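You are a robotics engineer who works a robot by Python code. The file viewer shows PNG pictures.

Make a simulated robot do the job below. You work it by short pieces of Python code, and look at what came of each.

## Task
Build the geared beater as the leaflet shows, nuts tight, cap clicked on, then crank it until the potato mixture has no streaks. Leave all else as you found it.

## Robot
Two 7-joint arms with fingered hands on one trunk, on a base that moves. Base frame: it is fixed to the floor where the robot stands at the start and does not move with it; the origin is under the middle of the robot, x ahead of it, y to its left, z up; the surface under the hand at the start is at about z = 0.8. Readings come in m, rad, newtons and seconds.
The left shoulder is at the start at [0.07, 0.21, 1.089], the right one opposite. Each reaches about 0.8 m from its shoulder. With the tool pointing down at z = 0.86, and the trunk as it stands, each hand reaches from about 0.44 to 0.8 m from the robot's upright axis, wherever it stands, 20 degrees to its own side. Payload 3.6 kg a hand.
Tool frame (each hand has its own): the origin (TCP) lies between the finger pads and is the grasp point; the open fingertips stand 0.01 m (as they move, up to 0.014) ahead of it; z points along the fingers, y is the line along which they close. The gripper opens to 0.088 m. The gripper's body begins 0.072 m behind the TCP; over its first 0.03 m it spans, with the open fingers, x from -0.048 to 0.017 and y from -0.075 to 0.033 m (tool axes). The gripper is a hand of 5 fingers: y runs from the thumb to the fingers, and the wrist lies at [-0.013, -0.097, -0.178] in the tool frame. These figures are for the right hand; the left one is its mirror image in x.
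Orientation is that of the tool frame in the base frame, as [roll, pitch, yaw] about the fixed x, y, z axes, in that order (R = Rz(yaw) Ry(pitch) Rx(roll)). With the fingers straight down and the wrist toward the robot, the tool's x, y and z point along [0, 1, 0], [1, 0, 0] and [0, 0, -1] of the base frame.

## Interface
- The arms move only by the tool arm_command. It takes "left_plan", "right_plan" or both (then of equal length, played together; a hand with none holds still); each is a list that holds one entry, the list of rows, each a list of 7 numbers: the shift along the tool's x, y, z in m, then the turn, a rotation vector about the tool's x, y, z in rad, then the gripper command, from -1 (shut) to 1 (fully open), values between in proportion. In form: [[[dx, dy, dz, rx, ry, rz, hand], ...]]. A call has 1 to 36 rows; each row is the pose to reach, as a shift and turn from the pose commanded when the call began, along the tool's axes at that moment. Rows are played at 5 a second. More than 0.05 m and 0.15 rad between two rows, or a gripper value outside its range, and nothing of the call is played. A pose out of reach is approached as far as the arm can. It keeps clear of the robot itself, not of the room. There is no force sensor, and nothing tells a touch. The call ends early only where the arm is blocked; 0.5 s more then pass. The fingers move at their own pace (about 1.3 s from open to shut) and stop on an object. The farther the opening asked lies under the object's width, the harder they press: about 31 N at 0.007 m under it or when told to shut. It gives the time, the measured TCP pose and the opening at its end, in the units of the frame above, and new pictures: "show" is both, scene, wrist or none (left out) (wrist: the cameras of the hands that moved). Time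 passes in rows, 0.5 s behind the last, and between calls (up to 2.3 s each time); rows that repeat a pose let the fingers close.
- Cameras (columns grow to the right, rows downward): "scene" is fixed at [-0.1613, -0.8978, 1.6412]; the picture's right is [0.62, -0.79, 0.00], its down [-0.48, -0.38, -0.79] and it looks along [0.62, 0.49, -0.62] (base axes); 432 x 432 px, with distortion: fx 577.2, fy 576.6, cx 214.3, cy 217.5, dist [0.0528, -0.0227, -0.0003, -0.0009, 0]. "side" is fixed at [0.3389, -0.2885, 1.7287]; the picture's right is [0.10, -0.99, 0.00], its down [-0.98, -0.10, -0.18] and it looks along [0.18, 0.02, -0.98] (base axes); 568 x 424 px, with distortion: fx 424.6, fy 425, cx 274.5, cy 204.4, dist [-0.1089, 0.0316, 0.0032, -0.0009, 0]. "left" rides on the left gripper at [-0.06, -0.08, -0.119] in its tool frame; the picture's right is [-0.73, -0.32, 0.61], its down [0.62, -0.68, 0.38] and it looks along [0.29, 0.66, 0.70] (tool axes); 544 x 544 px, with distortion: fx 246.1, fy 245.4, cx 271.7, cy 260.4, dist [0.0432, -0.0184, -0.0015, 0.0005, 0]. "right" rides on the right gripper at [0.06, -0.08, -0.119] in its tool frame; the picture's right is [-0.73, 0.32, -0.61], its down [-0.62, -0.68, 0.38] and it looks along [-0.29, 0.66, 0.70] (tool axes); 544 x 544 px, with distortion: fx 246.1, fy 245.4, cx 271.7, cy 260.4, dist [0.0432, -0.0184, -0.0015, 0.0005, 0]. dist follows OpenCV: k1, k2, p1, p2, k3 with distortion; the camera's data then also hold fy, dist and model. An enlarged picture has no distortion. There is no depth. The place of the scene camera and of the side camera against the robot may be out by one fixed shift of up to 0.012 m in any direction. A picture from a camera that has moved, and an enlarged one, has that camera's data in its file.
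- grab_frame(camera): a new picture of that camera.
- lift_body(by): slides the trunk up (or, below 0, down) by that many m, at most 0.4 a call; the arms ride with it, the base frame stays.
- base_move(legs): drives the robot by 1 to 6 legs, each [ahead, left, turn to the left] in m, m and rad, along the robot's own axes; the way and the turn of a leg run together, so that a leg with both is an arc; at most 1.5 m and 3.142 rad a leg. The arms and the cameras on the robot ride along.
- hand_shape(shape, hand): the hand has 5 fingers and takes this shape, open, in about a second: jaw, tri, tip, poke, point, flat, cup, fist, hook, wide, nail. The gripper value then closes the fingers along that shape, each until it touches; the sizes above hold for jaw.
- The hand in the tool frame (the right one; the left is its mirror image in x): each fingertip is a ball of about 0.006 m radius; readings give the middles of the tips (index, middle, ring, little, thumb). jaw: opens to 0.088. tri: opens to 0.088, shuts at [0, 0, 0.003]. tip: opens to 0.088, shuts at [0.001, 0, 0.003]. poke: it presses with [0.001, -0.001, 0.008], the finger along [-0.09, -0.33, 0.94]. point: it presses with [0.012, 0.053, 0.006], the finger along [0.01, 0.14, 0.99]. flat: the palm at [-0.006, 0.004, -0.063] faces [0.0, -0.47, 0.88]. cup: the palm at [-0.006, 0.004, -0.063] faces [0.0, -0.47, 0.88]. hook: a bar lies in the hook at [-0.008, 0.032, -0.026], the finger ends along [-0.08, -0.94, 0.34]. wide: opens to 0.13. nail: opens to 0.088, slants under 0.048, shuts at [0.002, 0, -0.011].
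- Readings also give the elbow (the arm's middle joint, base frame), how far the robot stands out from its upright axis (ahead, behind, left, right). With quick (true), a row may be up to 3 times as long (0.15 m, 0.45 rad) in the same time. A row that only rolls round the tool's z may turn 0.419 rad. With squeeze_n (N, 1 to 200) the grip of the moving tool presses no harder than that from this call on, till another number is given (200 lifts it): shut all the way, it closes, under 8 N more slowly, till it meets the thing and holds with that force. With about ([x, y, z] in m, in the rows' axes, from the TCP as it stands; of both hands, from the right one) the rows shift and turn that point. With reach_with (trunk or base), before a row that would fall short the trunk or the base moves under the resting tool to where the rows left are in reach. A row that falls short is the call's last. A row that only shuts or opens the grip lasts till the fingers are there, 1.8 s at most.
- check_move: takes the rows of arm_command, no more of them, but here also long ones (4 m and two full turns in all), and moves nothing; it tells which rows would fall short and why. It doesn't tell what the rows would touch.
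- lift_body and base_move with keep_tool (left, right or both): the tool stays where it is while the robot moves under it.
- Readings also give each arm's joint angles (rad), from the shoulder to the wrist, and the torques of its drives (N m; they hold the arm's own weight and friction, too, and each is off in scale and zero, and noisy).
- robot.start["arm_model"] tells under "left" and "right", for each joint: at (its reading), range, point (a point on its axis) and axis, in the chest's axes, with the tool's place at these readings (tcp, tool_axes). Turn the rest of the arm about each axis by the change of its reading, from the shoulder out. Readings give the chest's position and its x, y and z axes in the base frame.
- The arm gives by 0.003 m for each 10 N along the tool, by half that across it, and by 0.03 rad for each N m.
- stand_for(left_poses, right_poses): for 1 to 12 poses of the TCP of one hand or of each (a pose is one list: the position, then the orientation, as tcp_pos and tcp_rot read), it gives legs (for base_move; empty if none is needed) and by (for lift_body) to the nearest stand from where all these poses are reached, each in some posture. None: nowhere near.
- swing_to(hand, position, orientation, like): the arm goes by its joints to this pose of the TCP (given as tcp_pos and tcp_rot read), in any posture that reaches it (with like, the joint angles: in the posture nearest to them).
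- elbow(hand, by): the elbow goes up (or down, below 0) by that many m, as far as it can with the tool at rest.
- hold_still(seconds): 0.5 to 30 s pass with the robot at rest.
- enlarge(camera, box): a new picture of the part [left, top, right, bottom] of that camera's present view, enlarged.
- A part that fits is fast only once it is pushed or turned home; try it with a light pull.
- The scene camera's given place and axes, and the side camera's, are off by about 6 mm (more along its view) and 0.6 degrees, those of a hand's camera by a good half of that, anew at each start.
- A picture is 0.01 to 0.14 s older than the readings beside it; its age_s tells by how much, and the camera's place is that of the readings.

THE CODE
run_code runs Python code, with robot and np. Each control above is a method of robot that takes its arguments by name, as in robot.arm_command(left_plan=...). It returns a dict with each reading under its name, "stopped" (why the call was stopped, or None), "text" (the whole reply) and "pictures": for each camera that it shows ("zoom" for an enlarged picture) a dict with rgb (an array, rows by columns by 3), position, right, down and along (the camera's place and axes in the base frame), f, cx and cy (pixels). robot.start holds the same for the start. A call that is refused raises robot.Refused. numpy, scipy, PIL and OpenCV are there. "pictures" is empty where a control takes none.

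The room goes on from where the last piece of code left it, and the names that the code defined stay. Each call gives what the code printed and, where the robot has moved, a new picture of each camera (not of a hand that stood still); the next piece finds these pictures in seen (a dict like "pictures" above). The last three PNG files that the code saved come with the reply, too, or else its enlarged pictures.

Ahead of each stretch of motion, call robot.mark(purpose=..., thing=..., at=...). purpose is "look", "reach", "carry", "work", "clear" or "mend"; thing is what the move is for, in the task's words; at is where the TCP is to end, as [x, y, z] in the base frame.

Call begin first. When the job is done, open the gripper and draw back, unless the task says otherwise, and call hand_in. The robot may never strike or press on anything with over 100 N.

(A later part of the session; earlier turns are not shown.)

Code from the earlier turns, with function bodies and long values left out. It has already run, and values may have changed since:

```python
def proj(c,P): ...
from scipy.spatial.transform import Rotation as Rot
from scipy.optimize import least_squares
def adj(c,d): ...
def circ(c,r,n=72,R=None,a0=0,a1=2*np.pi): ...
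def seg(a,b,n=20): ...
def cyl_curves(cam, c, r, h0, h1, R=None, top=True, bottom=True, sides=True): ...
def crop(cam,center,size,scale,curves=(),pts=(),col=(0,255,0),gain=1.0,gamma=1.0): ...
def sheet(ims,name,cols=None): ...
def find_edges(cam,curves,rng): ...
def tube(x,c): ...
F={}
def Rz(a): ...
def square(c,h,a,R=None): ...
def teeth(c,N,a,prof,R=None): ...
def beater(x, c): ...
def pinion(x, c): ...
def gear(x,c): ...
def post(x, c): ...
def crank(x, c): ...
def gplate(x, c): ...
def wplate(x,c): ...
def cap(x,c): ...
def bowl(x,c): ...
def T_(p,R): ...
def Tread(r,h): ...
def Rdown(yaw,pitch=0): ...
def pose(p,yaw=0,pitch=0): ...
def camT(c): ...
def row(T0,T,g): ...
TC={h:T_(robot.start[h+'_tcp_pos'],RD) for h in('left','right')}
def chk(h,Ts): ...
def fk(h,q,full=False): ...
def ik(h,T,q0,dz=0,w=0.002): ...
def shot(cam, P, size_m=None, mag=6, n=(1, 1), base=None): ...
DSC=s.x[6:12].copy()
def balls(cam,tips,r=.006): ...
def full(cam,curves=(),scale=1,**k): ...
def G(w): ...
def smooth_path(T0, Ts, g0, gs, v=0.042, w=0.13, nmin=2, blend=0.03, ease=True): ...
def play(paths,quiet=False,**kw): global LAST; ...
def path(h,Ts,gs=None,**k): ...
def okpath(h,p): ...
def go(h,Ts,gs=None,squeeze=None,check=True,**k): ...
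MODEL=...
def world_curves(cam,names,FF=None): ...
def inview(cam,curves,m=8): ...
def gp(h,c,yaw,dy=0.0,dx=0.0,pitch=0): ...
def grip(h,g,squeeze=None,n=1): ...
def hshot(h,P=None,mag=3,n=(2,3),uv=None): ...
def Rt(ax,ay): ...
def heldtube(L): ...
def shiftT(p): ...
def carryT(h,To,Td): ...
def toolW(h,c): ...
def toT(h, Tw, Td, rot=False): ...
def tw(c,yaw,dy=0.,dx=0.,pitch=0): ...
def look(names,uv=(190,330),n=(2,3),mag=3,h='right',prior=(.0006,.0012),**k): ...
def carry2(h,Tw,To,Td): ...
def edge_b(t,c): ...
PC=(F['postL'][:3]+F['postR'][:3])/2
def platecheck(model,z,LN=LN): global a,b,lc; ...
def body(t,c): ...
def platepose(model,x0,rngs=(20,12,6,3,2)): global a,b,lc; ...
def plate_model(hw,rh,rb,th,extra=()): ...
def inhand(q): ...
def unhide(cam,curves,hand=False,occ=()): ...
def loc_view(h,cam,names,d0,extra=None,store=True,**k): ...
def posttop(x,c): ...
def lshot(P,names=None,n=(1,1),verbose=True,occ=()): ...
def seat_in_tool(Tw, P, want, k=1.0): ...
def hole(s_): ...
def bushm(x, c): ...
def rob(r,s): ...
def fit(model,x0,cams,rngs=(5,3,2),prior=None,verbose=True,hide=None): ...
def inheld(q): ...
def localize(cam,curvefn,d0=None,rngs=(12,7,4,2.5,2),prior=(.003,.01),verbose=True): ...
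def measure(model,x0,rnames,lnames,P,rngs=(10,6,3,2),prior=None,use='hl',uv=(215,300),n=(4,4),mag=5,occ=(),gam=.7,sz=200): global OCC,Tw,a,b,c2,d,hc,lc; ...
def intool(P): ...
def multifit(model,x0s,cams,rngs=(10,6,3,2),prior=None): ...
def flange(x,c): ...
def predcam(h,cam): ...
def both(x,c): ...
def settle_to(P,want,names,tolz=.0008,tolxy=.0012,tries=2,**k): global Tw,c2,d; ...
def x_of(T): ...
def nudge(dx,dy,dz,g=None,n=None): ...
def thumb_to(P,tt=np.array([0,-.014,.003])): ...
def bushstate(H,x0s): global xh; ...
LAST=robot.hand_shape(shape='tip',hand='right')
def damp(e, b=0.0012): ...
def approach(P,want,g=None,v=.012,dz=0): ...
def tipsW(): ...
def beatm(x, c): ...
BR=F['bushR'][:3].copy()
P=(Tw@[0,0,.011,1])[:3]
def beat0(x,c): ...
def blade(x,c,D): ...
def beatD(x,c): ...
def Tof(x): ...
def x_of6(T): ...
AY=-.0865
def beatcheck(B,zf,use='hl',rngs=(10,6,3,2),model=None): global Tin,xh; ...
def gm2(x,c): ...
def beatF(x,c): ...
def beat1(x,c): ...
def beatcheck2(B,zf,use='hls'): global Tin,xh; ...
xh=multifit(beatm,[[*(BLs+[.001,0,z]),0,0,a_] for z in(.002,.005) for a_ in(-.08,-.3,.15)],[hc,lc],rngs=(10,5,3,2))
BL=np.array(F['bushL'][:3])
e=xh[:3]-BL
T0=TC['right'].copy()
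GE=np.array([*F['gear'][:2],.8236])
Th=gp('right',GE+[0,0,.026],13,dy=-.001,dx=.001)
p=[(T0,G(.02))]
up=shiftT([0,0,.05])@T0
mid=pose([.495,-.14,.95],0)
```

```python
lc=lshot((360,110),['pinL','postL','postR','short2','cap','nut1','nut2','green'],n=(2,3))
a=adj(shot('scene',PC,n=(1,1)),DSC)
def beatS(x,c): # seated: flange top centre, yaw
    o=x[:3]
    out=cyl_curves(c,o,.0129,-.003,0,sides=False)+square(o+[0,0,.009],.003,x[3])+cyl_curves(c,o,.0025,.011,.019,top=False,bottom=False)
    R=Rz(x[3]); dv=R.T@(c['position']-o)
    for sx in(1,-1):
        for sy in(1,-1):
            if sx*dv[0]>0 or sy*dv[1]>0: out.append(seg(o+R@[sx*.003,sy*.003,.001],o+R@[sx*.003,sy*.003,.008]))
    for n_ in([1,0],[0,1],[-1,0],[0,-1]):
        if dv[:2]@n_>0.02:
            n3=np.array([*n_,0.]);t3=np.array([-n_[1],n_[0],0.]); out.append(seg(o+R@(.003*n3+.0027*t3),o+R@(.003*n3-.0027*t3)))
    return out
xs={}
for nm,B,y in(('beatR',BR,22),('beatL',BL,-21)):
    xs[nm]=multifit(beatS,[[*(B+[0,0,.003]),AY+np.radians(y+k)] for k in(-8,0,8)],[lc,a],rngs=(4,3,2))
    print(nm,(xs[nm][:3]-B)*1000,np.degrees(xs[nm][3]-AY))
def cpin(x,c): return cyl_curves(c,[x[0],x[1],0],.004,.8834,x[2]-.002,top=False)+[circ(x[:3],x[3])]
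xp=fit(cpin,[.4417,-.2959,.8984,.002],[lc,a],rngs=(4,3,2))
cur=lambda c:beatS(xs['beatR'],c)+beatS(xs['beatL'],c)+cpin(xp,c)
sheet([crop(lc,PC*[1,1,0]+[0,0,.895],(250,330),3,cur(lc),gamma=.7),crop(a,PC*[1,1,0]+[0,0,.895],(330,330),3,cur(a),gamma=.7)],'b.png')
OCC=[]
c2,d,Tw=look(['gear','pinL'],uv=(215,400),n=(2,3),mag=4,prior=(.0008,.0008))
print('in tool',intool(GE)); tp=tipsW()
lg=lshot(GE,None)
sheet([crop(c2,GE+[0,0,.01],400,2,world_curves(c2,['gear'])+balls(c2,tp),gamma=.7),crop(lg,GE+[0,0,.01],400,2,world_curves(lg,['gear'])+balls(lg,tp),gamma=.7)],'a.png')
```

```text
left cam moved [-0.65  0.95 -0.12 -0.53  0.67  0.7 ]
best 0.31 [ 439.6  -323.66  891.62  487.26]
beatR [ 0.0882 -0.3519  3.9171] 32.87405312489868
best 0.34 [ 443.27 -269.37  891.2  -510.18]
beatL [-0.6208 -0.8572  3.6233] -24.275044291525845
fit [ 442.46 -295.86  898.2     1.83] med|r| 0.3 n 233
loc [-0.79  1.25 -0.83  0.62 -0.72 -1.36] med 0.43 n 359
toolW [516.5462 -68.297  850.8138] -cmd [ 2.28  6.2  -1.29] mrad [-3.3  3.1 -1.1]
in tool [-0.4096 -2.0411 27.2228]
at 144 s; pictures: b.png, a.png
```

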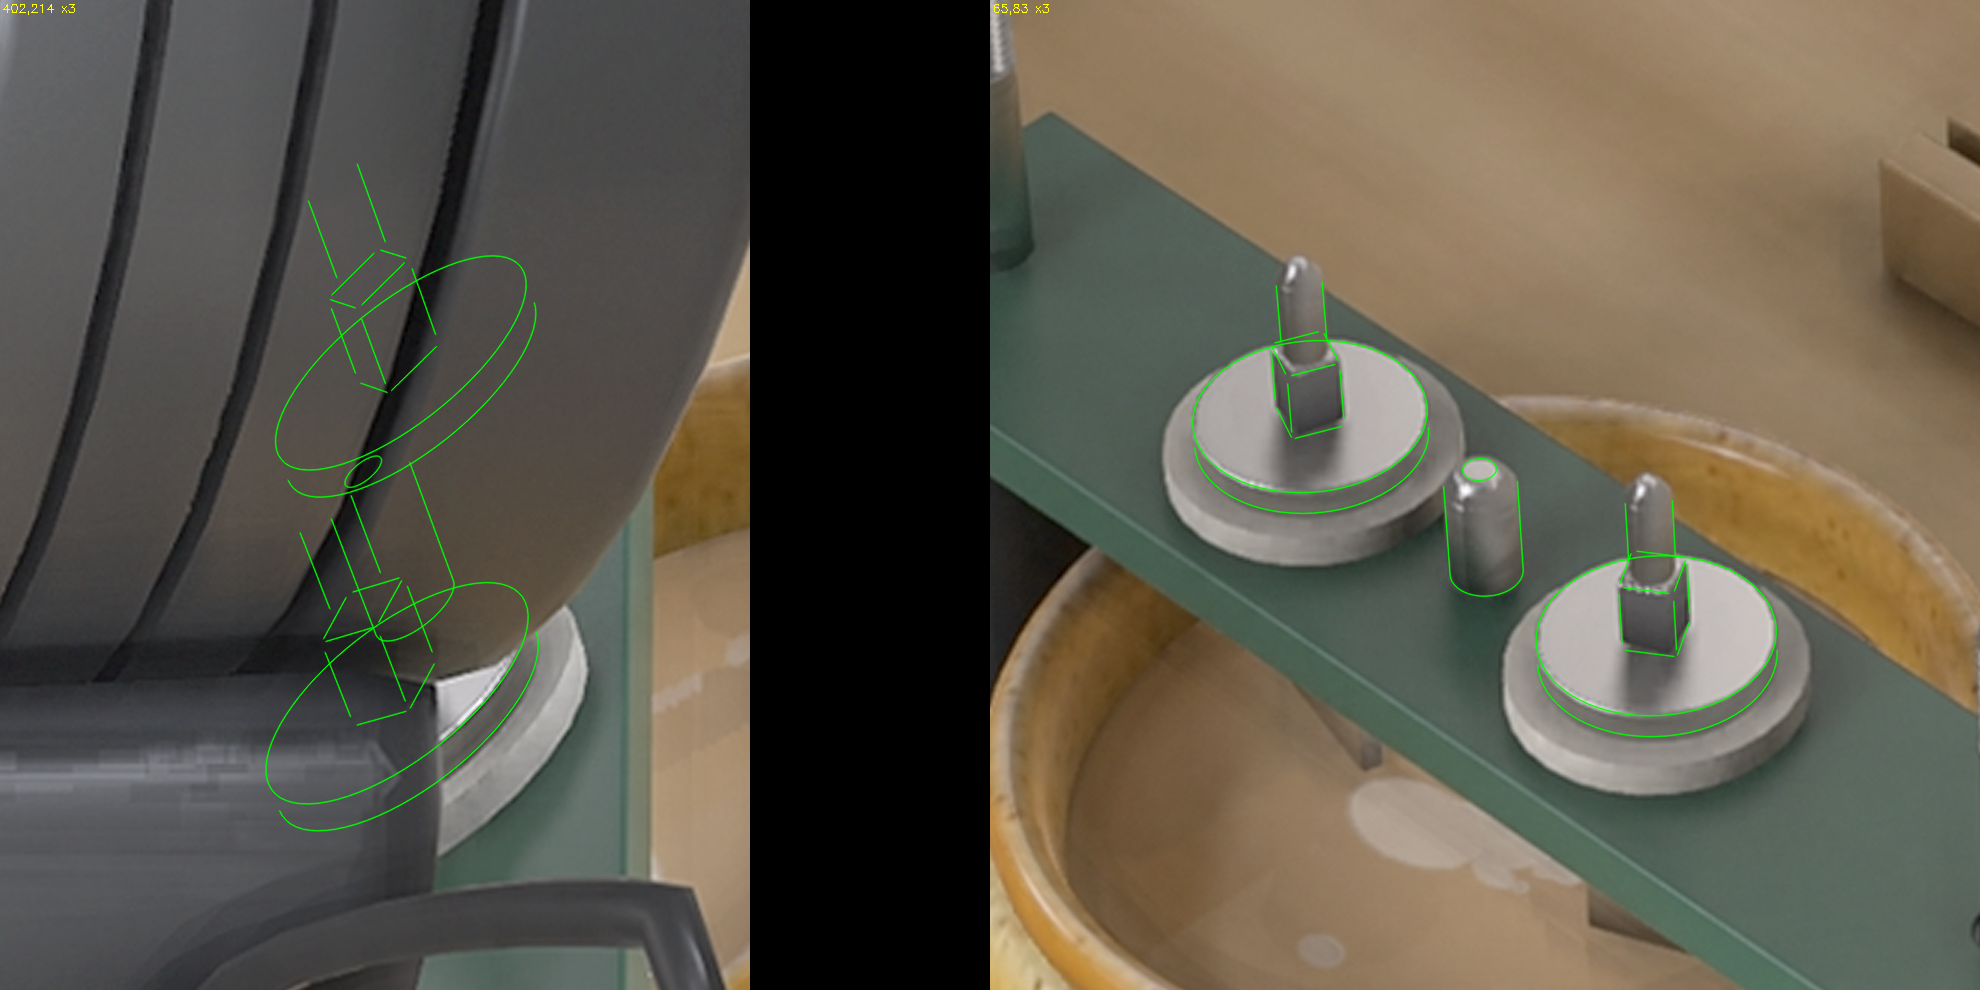

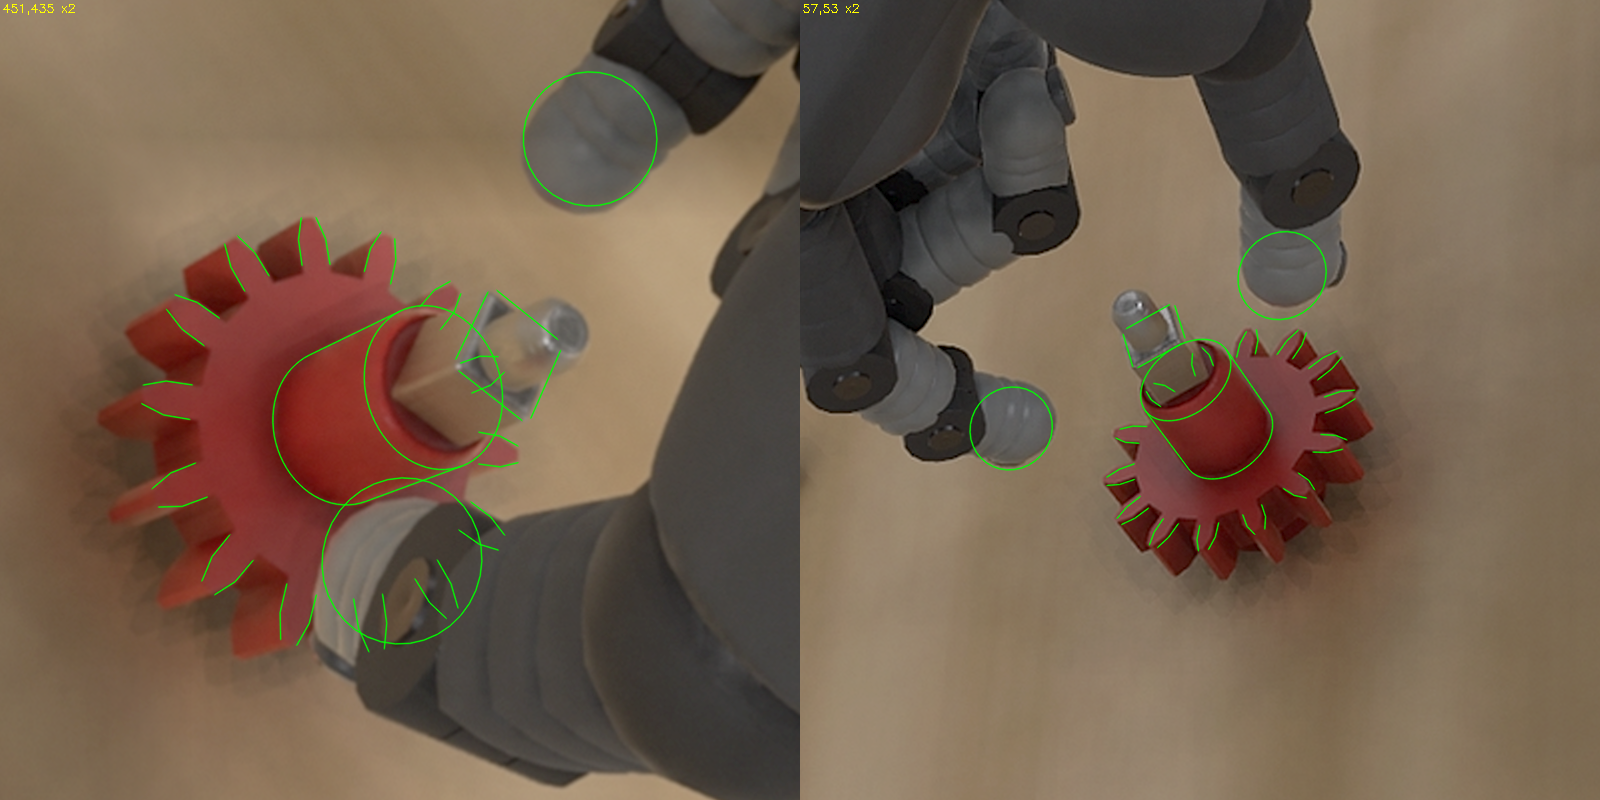

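```python
robot.mark(purpose='reach',thing='red gear',at=list(GE+[0,0,.012]))
r=approach(GE,np.array([.0008,-.0008,.0120]),g=G(.024),v=.008)
c2,d,Tw=look(['gear','pinL'],uv=(215,400),n=(2,3),mag=4,prior=(.0008,.0008))
print('in tool',intool(GE),LAST['right_fingertips'][0],LAST['right_fingertips'][4]); tp=tipsW()
lg=lshot(GE,None)
sheet([crop(c2,GE+[0,0,.01],400,1.5,world_curves(c2,['gear'])+balls(c2,tp),gamma=.7),crop(lg,GE+[0,0,.01],400,1.5,world_curves(lg,['gear'])+balls(lg,tp),gamma=.7)],'a.png')
```

```text
right t 145.6 cmd [513.8204 -75.1719 836.8851] read-cmd mm [0.6 2.6 4. ] mrad [-4.  4.  0.] w 0.0235
loc [-0.42  0.9  -1.02  0.6  -0.8  -1.45] med 0.45 n 337
toolW [515.8204 -69.3642 835.4364] -cmd [ 2.    5.81 -1.45] mrad [-3.4  3.  -1.1]
in tool [ 0.4289 -1.1534 11.8397] [0.0008, 0.0174, 0.0028] [-0.0004, -0.0179, 0.0025]
at 146 s; pictures: scene, right, side, a.png
```

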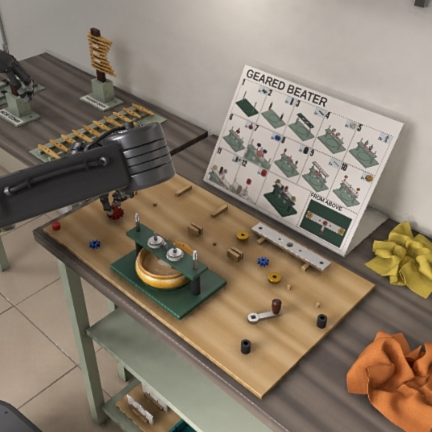

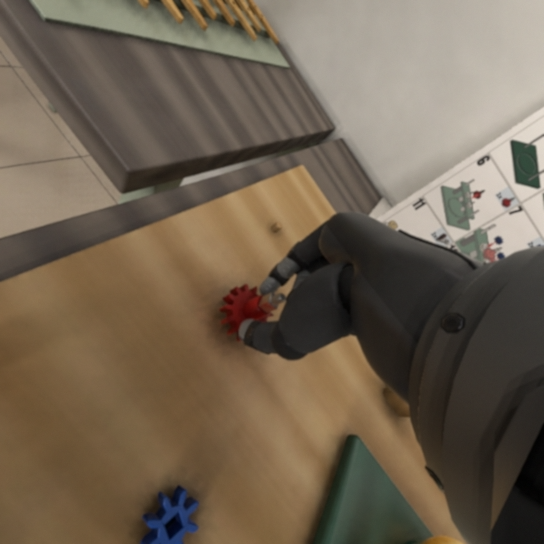

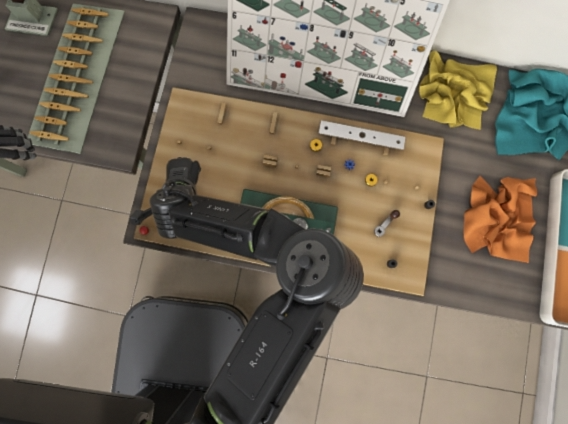

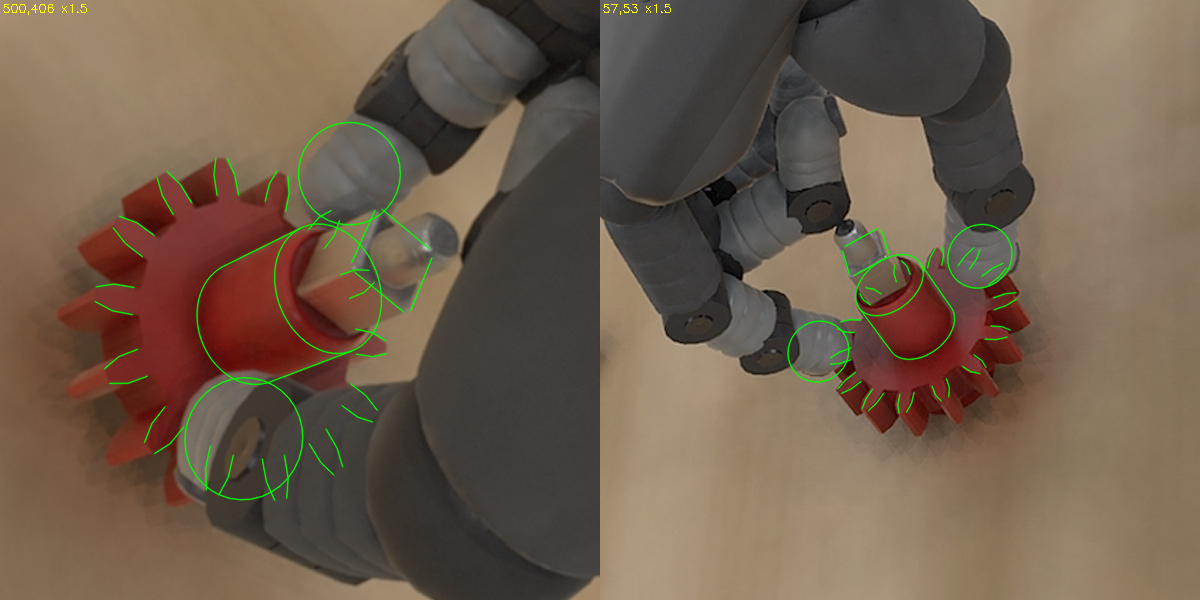

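```python
r=grip('right',-1.,10)
print(LAST['right_fingertips'][0],LAST['right_fingertips'][4])
robot.mark(purpose='carry',thing='red gear',at=[.4405,-.3,.915])
r=nudge(0,0,.02,n=4)
print(LAST['right_fingertips'][0],LAST['right_fingertips'][4])
c2,d,Tw=look(['pinL'],uv=(215,400),n=(2,3),mag=4,prior=(.0005,.0005)); hc=c2; hc['hand']=True
def gearm(x,c):
    R=Rt(x[3],x[4]); o=x[:3]
    return teeth(o,14,x[5],[(.015,.0015),(.0175,.0015),(.0196,.0008)],R)+cyl_curves(c,o,.007,0,.003,R,top=False)+square(o+R[:,2]*.0264,.0041,x[5]-.018,R)
lg=lshot(GE+[0,0,.02],None)
xg=multifit(gearm,[[*(GE+[0,0,z]),0,0,np.radians(103.1)] for z in(.018,.02)],[hc,lg],rngs=(10,6,3,2))
print('in tool',intool(xg),np.degrees(xg[5]))
sheet([crop(c2,xg[:3]+[0,0,.005],400,2,gearm(xg,c2),gamma=.7),crop(lg,xg[:3],300,800/300,gearm(xg,lg),gamma=.6)],'a.png')
```

```text
right t 146.8 cmd [513.8204 -75.1719 836.8851] read-cmd mm [0.6 2.6 3.9] mrad [-4.  4.  0.] w 0.0109
[0.0016, 0.0103, 0.0034] [-0.0003, -0.0114, 0.0015]
right t 148.0 cmd [513.8204 -75.1719 856.8851] read-cmd mm [-1.4  3.7  3.3] mrad [-4.  4.  0.] w 0.0103
[0.0, 0.0104, 0.0028] [-0.0003, -0.0114, 0.0015]
loc [ 0.39  1.16 -1.15  0.28 -0.1  -0.13] med 0.45 n 133
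toolW [514.5977 -67.9197 854.5535] -cmd [ 0.78  7.25 -2.33] mrad [-3.7  3.7  0.2]
best 0.35 [ 513.09  -67.44  843.66  -41.05   39.48 1810.48]
in tool [ 0.8409 -1.3124 10.8923] 103.73297406928872
at 148 s; pictures: scene, right, side, a.png
```

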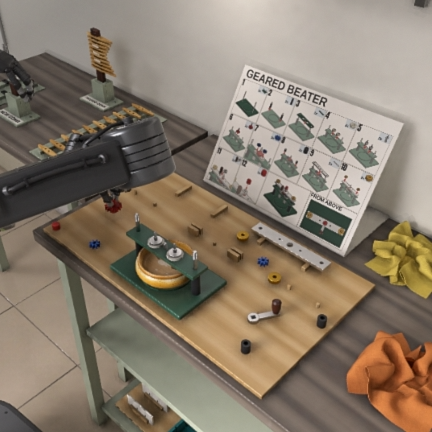

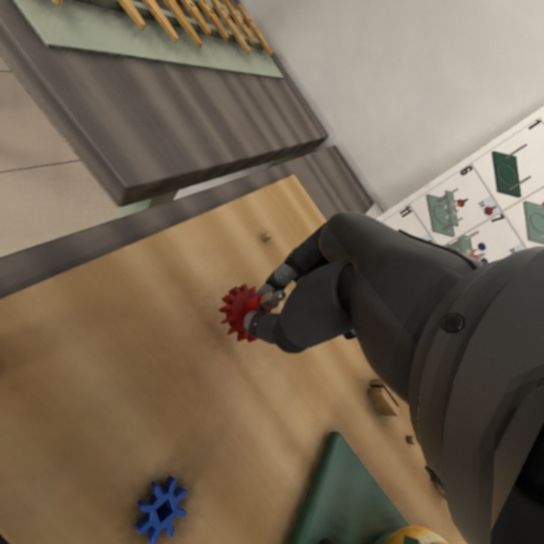

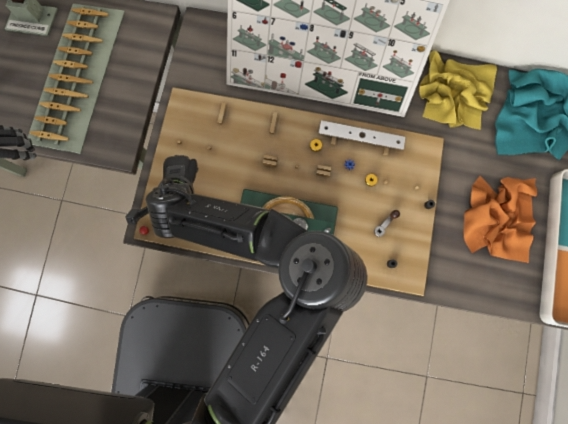

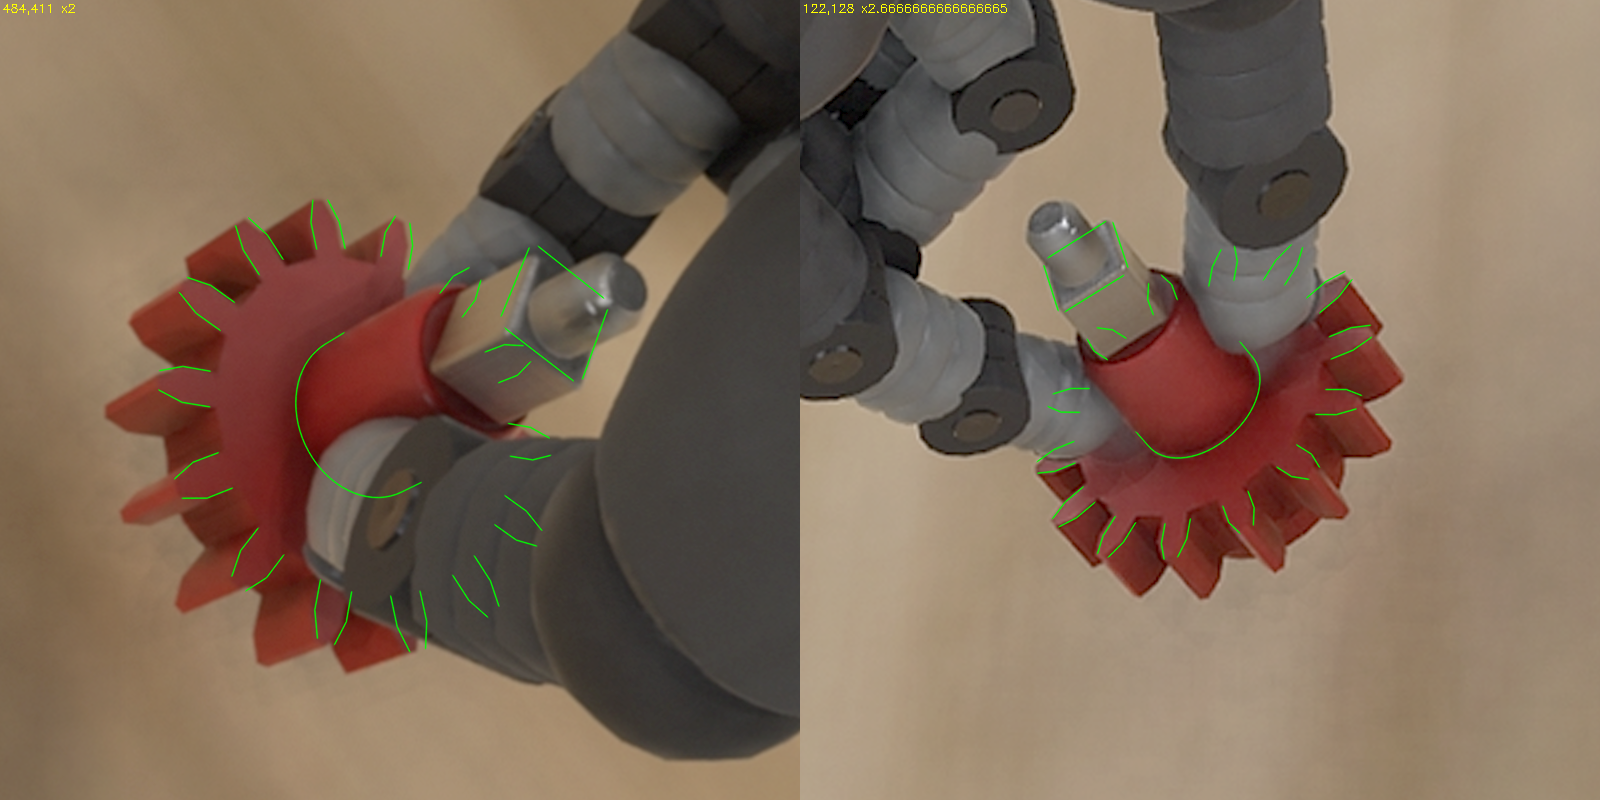

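```python
CP=np.array([.4422,-.2960,.8984])
To=Tof(xg); Tin=np.linalg.inv(Tw)@To
Td=Tof(np.r_[CP+[0,0,.0176+.006],0,0,AY+np.pi/2-.02])
Tt=carry2('right',Tw,To,Td); Tt[1,3]+=.002
print(Tt[:3,3])
T0=TC['right']
def midT(T0,T1,p,k=.5): return T_(np.array(p,float),Rot.from_rotvec(Rot.from_matrix(T1[:3,:3]@T0[:3,:3].T).as_rotvec()*k).as_matrix()@T0[:3,:3])
r=go('right',[midT(T0,Tt,[.512,-.11,.935],.2),midT(T0,Tt,[.50,-.255,.958],.7),shiftT([0,0,.022])@Tt,Tt],v=.036,blend=.025)
F['beatR']=xs['beatR'];F['beatL']=xs['beatL'];MODEL['beatR']=MODEL['beatL']=beatS
def bushO(x,c): return cyl_curves(c,x[:3],RB,-.004,0,sides=False)
RN=['green','postL','postR','pinL']; LN=['pinL','postL','postR','short2','cap','nut1','nut2']
xg=measure(gearm,lambda Tw:x_of6(Tw@Tin),RN,LN,CP+[0,0,.01],occ=[(CP[0],CP[1],.02,.91,.922)],use='hls',sz=240)
def gearrep():
    global Tin
    n=Rt(*xg[3:5])[:,2]; Tin=np.linalg.inv(Tw)@Tof(xg)
    print('top',(xg[:3]-CP)*1000,'bottom',(xg[:3]-.0176*n-CP)*1000,'yaw',np.degrees(xg[5]-AY-np.pi/2).round(1),'in tool',intool(xg),'w',LAST['right_width'])
gearrep()
```

```text
[ 0.4421 -0.3025  0.9352]
right t 150.6 cmd [ 442.1205 -302.4941  935.2422] read-cmd mm [-0.4  1.7  2.9] mrad [6. 0. 1.] w 0.0111
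loc [ 0.42  0.45 -1.04 -0.77 -0.62 -0.11] med 0.2 n 307
toolW [ 443.9886 -298.0605  932.6635] -cmd [ 1.87  4.43 -2.58] mrad [ 5.2 -0.2  0.7]
left cam moved [-0.34 -0.2  -0.19  0.06  0.71  0.28]
fit [ 443.04 -295.33  921.67   38.32  -53.64 1536.86] med|r| 0.43 n 678
top [ 0.8449  0.6672 23.2671] bottom [1.7884 1.3412 5.7054] yaw 3.0 in tool [ 2.1969 -1.7805 11.0115] w 0.0111
at 151 s; pictures: scene, right, side, a.png
```

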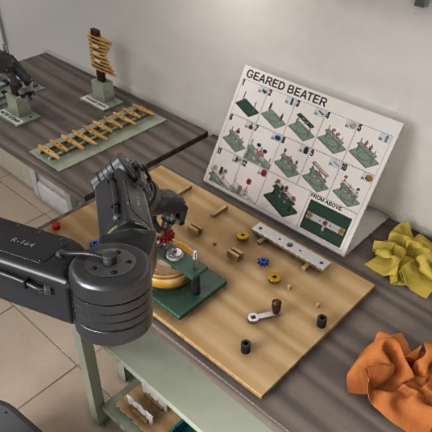

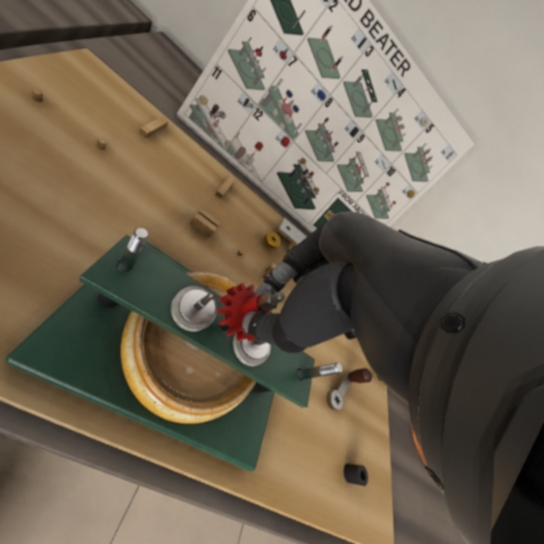

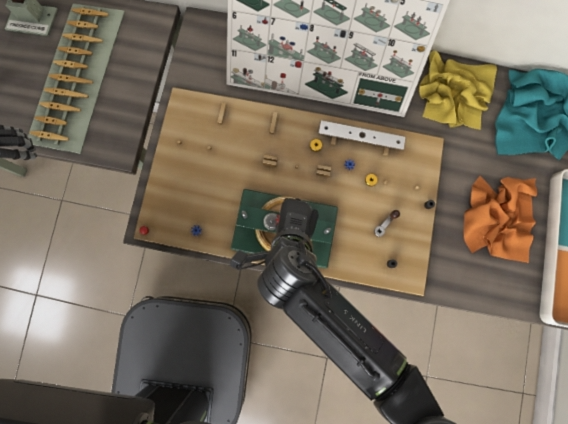

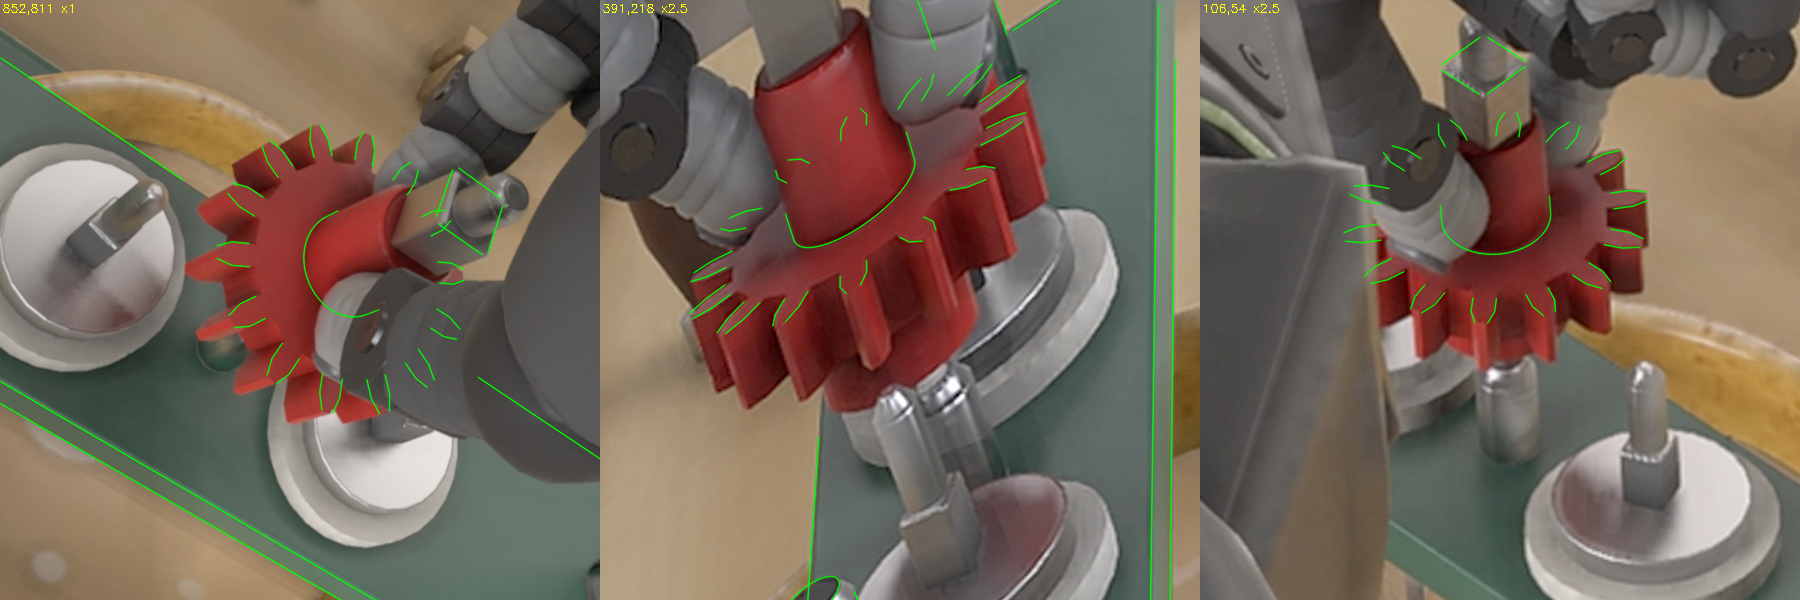

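```python
def gearm2(x,c,D=None):
    D=GD if D is None else D
    rb,hb,hh,hs,ht=D
    R=Rt(x[3],x[4]); o=x[:3]; n=R[:,2]
    dv=R.T@(c['position']-o); av=np.arctan2(dv[1],dv[0])
    out=[]
    for k in range(14):
        ak=x[5]+2*np.pi*k/14
        if np.cos(ak-av)>-.25:
            M=R@Rz(ak)
            for s_ in (1,-1):
                P=np.array([[r_,s_*w,0] for r_,w in [(.015,.0015),(.0175,.0015),(.0196,.0008)]]); P=np.vstack([seg(P[i],P[i+1],4)[:-1] for i in range(2)]+[P[-1:]])
                out.append(o+P@M.T)
    out+=cyl_curves(c,o,.007,0,.003,R,top=False)+square(o+n*hs,.0041,x[5]-.018,R)
    M=R@Rz(x[5]-.018); dq=M.T@(c['position']-o)
    for sx in(1,-1):
        for sy in(1,-1):
            if sx*dq[0]>0 or sy*dq[1]>0: out.append(seg(o+M@[sx*.004,sy*.004,hh+.002],o+M@[sx*.004,sy*.004,hs-.001]))
    b_=np.arccos(.007/np.hypot(*dv[:2])); out.append(circ(o+n*(hh-.0005),.007,30,R,av-b_,av+b_))
    if dv[2]/np.hypot(*dv[:2])<.7: out+=cyl_curves(c,o,rb,-hb,-hb+.003,R,top=False)
    return out
GD=np.array([.010,.0176,.0154,.0264,.01])
def gg(x,c): return gearm2(x[:6],c,np.r_[x[6:10],.01])
x=fit(gg,np.r_[xg,GD[:4]],[hc,lc,a],rngs=(6,4,3,2))
xs['beatR']=multifit(beatS,[[*(BR+[0,0,.0035]),AY+np.radians(k)] for k in(22,28,34)],[a],rngs=(4,3,2),prior=[.001,.001,.0005,1]); print(np.degrees(xs['beatR'][3]-AY))
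xs['beatL']=multifit(beatS,[[*(BL+[0,0,.0035]),AY+np.radians(k)] for k in(-30,-24,-18)],[hc,lc],rngs=(4,3,2)); print(np.degrees(xs['beatL'][3]-AY))
def cpin2(x,c): return cyl_curves(c,[x[0],x[1],0],.004,.8834,.893,top=False)
xp=fit(cpin2,CP[:2],[hc,lc,a],rngs=(4,3,2))
cur=lambda c:gg(x,c)+beatS(xs['beatR'],c)+beatS(xs['beatL'],c)+cpin2(xp,c)
P=CP+[0,0,.018]
sheet([crop(hc,P,650,1,cur(hc),gamma=.7),crop(lc,P,325,2,cur(lc),gamma=.7),crop(a,P,325,2,cur(a),gamma=.7)],'a.png')
```

```text
fit [ 443.06 -295.39  921.51   56.19  -58.27 1539.36   10.51   16.63   18.33   27.32] med|r| 0.42 n 829
best 0.56 [ 439.97 -323.16  891.29  473.53]
32.08741984546881
Traceback (most recent call last):
  File "code112", line 27, in <module>
    xs['beatL']=multifit(beatS,[[*(BL+[0,0,.0035]),AY+np.radians(k)] for k in(-30,-24,-18)],[hc,lc],rngs=(4,3,2)); print(np.degrees(xs['beatL'][3]-AY))
                ~~~~~~~~^^^^^^^^^^^^^^^^^^^^^^^^^^^^^^^^^^^^^^^^^^^^^^^^^^^^^^^^^^^^^^^^^^^^^^^^^^^^^^^^^^^^^^^^^
  File "code52", line 5, in multifit
    x=fit(model,x0,cams,rngs=rngs,prior=prior,verbose=False)
  File "code48", line 17, in fit
    s=least_squares(f,x,x_scale=1e-3,max_nfev=25); x=s.x
  File "code48", line 14, in f
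    r=[rob(((proj(c,np.vstack(model(x,c)))-e[0])*e[1]).sum(1),max(0.6,rng/3))*e[2] for c,e in zip(cams,E)]
             ~~~~~~~~~~~~~~~~~~~~~~~~~~~~~^~~~~
ValueError: operands could not be broadcast together with shapes (272,2) (252,2)
at 151 s; pictures: none, as the robot has not moved
```

```python
def mkbeat(o0,y0):
    def m(x,c):
        o=x[:3]
        out=cyl_curves(c,o,.0129,-.003,0,sides=False)+square(o+[0,0,.009],.003,x[3])+cyl_curves(c,o,.0025,.011,.017,top=False,bottom=False)
        R=Rz(x[3]); dv=Rz(y0).T@(c['position']-np.array(o0[:3])); dv/=np.linalg.norm(dv[:2])
        for sx in(1,-1):
            for sy in(1,-1):
                if sx*dv[0]>0.15 or sy*dv[1]>0.15: out.append(seg(o+R@[sx*.003,sy*.003,.001],o+R@[sx*.003,sy*.003,.008]))
        for n_ in([1,0],[0,1],[-1,0],[0,-1]):
            if dv[:2]@n_>0.2:
                n3=np.array([*n_,0.]);t3=np.array([-n_[1],n_[0],0.]); out.append(seg(o+R@(.003*n3+.0027*t3),o+R@(.003*n3-.0027*t3)))
        return out
    return m
bmL=mkbeat(BL,AY-np.radians(24)); bmR=mkbeat(BR,AY+np.radians(31)); MODEL['beatL']=bmL; MODEL['beatR']=bmR
xs['beatL']=multifit(bmL,[[*(BL+[0,0,.0035]),AY+np.radians(k)] for k in(-30,-24,-18)],[hc,lc],rngs=(4,3,2)); print(np.degrees(xs['beatL'][3]-AY))
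def cpin2(x,c): return cyl_curves(c,[x[0],x[1],0],.004,.8834,.893,top=False)
xp=fit(cpin2,CP[:2],[hc,lc,a],rngs=(4,3,2))
cur=lambda c:gg(x,c)+bmR(xs['beatR'],c)+bmL(xs['beatL'],c)+cpin2(xp,c)
P=CP+[0,0,.018]
sheet([crop(hc,P,650,1,cur(hc),gamma=.7),crop(lc,P,325,2,cur(lc),gamma=.7),crop(a,P,325,2,cur(a),gamma=.7)],'a.png')
```

```text
best 0.53 [ 443.31 -269.47  891.24 -379.8 ]
-16.804830285008272
fit [ 442.44 -295.76] med|r| 0.4 n 195
at 151 s; pictures: a.png
```

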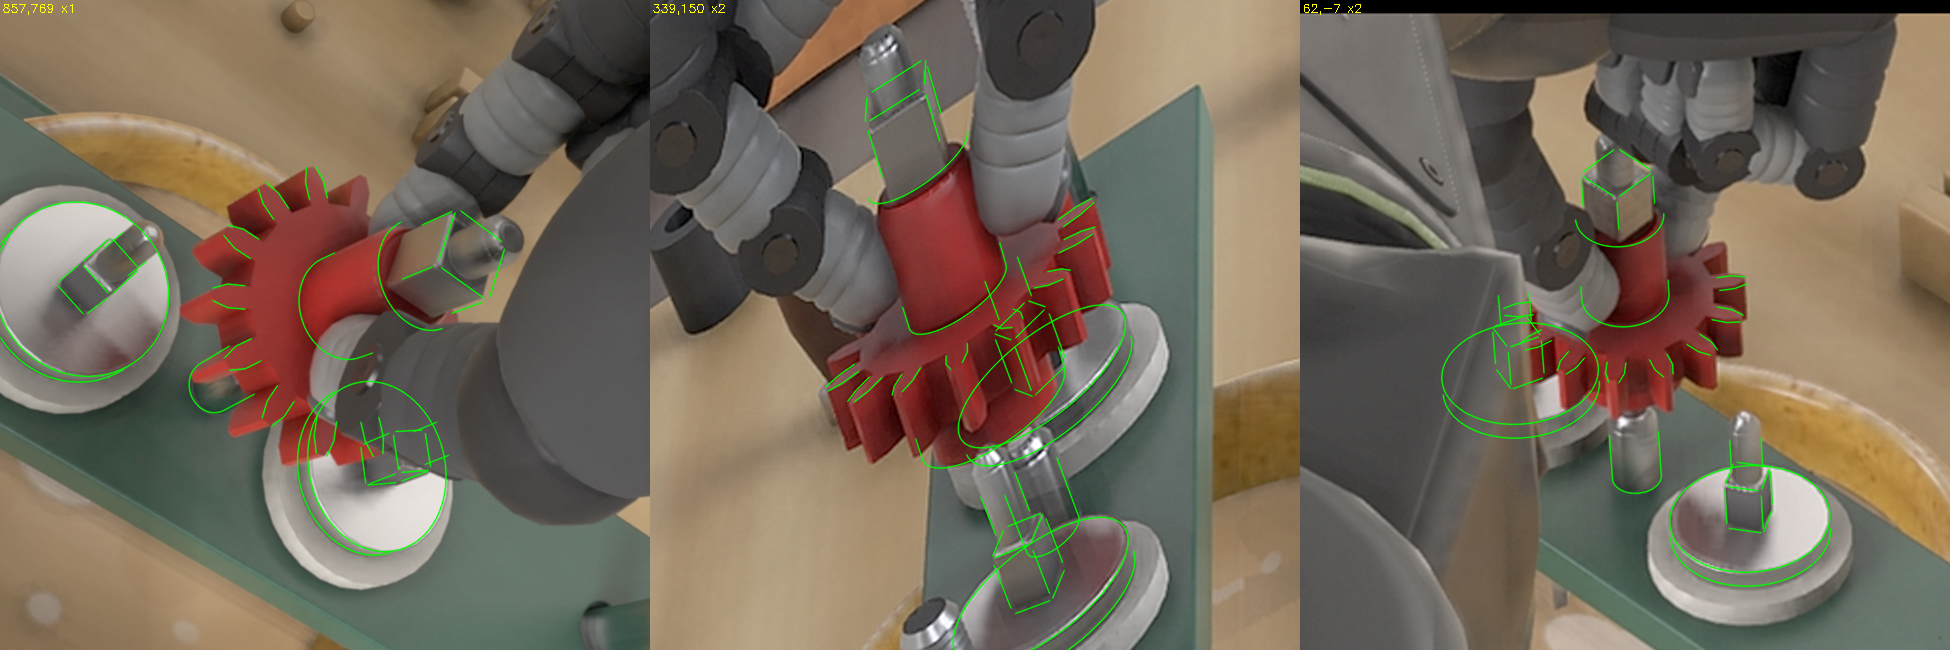

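```python
CP=np.array([.4423,-.2959,.8984]); GD=np.array([.0104,.0170,.0170,.0270,.01])
xg=fit(gearm2,x[:6],[hc,lc,a],rngs=(3,2)); gearrep()
To=Tof(xg); Td=Tof(np.r_[CP+[0,0,.0176+.002],0,0,AY+np.pi/2-.02])
Tt=carry2('right',Tw,To,Td); dlt=Tt[:3,3]-TC['right'][:3,3]; print(dlt*1000)
r=go('right',[shiftT([0,0,.003])@Tt,Tt],v=.004,w=.04,blend=.002)
xg=measure(gearm2,lambda Tw:x_of6(Tw@Tin),RN,LN,CP+[0,0,.014],occ=[(CP[0],CP[1],.02,.908,.918)],use='hls',sz=300,rngs=(5,3,2)); gearrep()
```

```text
fit [ 443.03 -295.36  921.56   57.99  -56.49 1539.48] med|r| 0.45 n 816
top [ 0.7297  0.5351 23.1609] bottom [1.7228 1.5546 5.6185] yaw 3.2 in tool [ 2.1594 -1.7968 11.1158] w 0.0111
[-0.2587 -0.0025 -3.4952]
right t 152.1 cmd [ 441.8618 -302.4966  931.747 ] read-cmd mm [-0.8  1.3  3.1] mrad [1. 3. 2.] w 0.011
loc [ 0.68  0.1  -0.43 -0.51 -1.03 -1.48] med 0.27 n 288
toolW [ 443.5907 -298.8643  929.9821] -cmd [ 1.73  3.63 -1.76] mrad [0.3 2.  0.3]
left cam moved [-0.68 -0.17 -0.01  0.08  0.27  0.35]
Traceback (most recent call last):
  File "code114", line 7, in <module>
    xg=measure(gearm2,lambda Tw:x_of6(Tw@Tin),RN,LN,CP+[0,0,.014],occ=[(CP[0],CP[1],.02,.908,.918)],use='hls',sz=300,rngs=(5,3,2)); gearrep()
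  File "code49", line 13, in measure
    x=fit(model,x0,cams,rngs=rngs,prior=prior)
  File "code48", line 17, in fit
    s=least_squares(f,x,x_scale=1e-3,max_nfev=25); x=s.x
  File "code48", line 14, in f
    r=[rob(((proj(c,np.vstack(model(x,c)))-e[0])*e[1]).sum(1),max(0.6,rng/3))*e[2] for c,e in zip(cams,E)]
             ~~~~~~~~~~~~~~~~~~~~~~~~~~~~~^~~~~
ValueError: operands could not be broadcast together with shapes (316,2) (302,2)
at 152 s; pictures: scene, right, side, 1965_zoom.png, 1966_zoom.png, 1968_zoom.png
```

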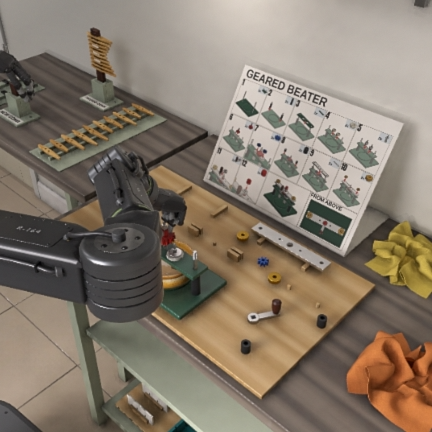

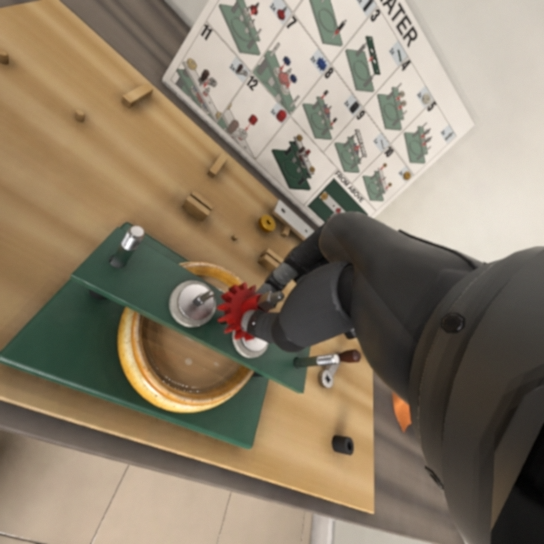

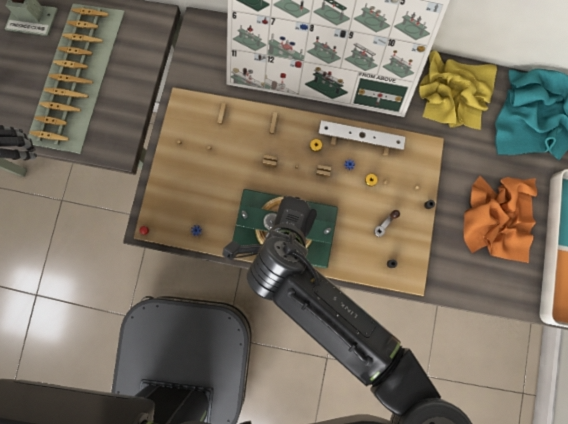

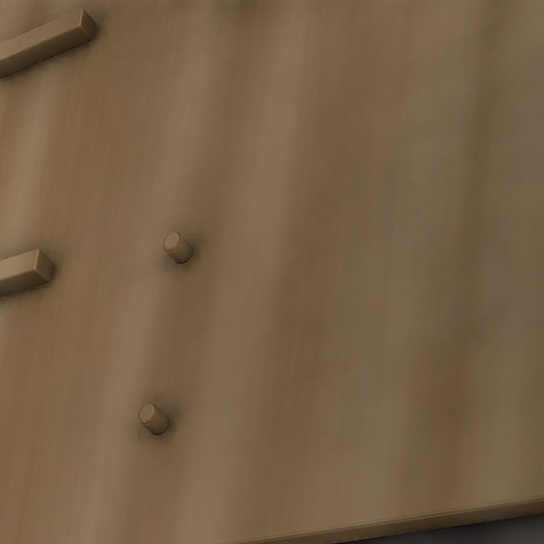

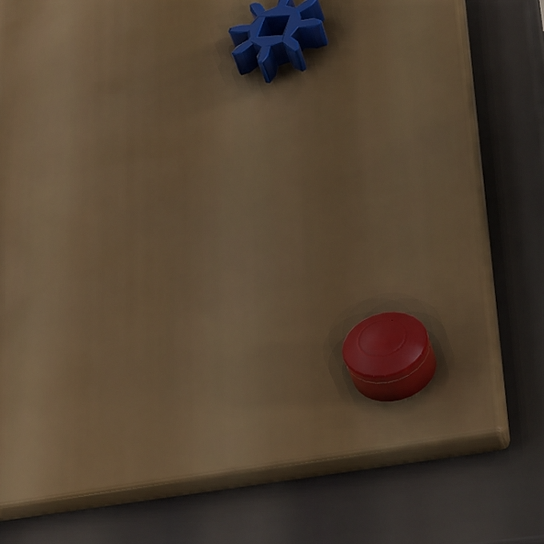

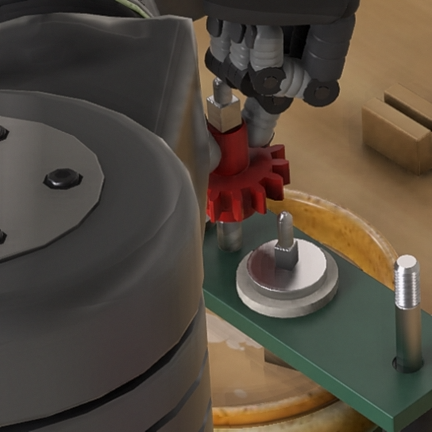

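```python
XV=None
def vis(x): return x if XV is None else XV
def fit(model,x0,cams,rngs=(5,3,2),prior=None,verbose=True,hide=None):
    global XV
    x=np.array(x0,float); x0=x.copy()
    try:
        for rng in [r_ for r_ in rngs for _ in range(2)]:
            E=[]; XV=x.copy()
            for c in cams:
                cur=model(x,c); e=list(find_edges(c,cur,rng)); P=np.vstack(cur)
                if c.get('hand'): 
                    raw=dict(c,f=246.1,fy=245.4,cx=271.7,cy=260.4,dist=np.array([0.0432,-0.0184,-0.0015,0.0005,0])); e[2]=e[2]*~inheld(proj(raw,P))
                if c.get('mask') is not None: e[2]=e[2]*~c['mask'](proj(c,P))
                E.append(e)
            def f(x):
                r=[rob(((proj(c,np.vstack(model(x,c)))-e[0])*e[1]).sum(1),max(0.6,rng/3))*e[2] for c,e in zip(cams,E)]
                if prior is not None: r.append((x-x0)/np.asarray(prior))
                return np.concatenate(r)
            s=least_squares(f,x,x_scale=1e-3,max_nfev=25); x=s.x
    finally: XV=None
    if verbose: print('fit',np.round(x*1000,2),'med|r|',round(float(np.median(np.abs(s.fun[s.fun!=0]))),2),'n',int(sum((e[2]>.3).sum() for e in E)))
    return x
def gearm2(x,c,D=None):
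    D=GD if D is None else D
    rb,hb,hh,hs,ht=D; xv=vis(x)
    R=Rt(x[3],x[4]); o=x[:3]; n=R[:,2]
    dv=c['position']-xv[:3]; av=np.arctan2(dv[1],dv[0])
    out=[]
    for k in range(14):
        if np.cos(xv[5]+2*np.pi*k/14-av)>-.25:
            M=R@Rz(x[5]+2*np.pi*k/14)
            for s_ in (1,-1):
                P=np.array([[r_,s_*w,0] for r_,w in [(.015,.0015),(.0175,.0015),(.0196,.0008)]]); P=np.vstack([seg(P[i],P[i+1],4)[:-1] for i in range(2)]+[P[-1:]])
                out.append(o+P@M.T)
    out+=cyl_curves(c,o,.007,0,.003,R,top=False)+square(o+n*hs,.0041,x[5]-.018,R)
    M=R@Rz(x[5]-.018); dq=Rz(xv[5]).T@dv
    for sx in(1,-1):
        for sy in(1,-1):
            if sx*dq[0]>0 or sy*dq[1]>0: out.append(seg(o+M@[sx*.004,sy*.004,hh+.002],o+M@[sx*.004,sy*.004,hs-.001]))
    if dv[2]/np.hypot(*dv[:2])<.7: out+=cyl_curves(c,o,rb,-hb,-hb+.003,R,top=False)
    return out
xg=measure(gearm2,lambda Tw:x_of6(Tw@Tin),RN,LN,CP+[0,0,.014],occ=[(CP[0],CP[1],.02,.908,.918)],use='hl',sz=300,rngs=(5,3,2)); gearrep()
```

```text
loc [ 0.68  0.11 -0.44 -0.51 -1.07 -1.5 ] med 0.27 n 287
toolW [ 443.591  -298.8638  929.979 ] -cmd [ 1.73  3.63 -1.77] mrad [0.3 1.9 0.3]
left cam moved [-0.68 -0.17 -0.01  0.08  0.29  0.35]
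fit [ 442.22 -296.36  919.15   19.35   27.58 1410.76] med|r| 0.44 n 429
top [-0.0819 -0.4626 20.7518] bottom [-0.5673 -0.122   3.1618] yaw -4.2 in tool [ 2.55   -1.7909 10.7545] w 0.011
at 152 s; pictures: a.png
```

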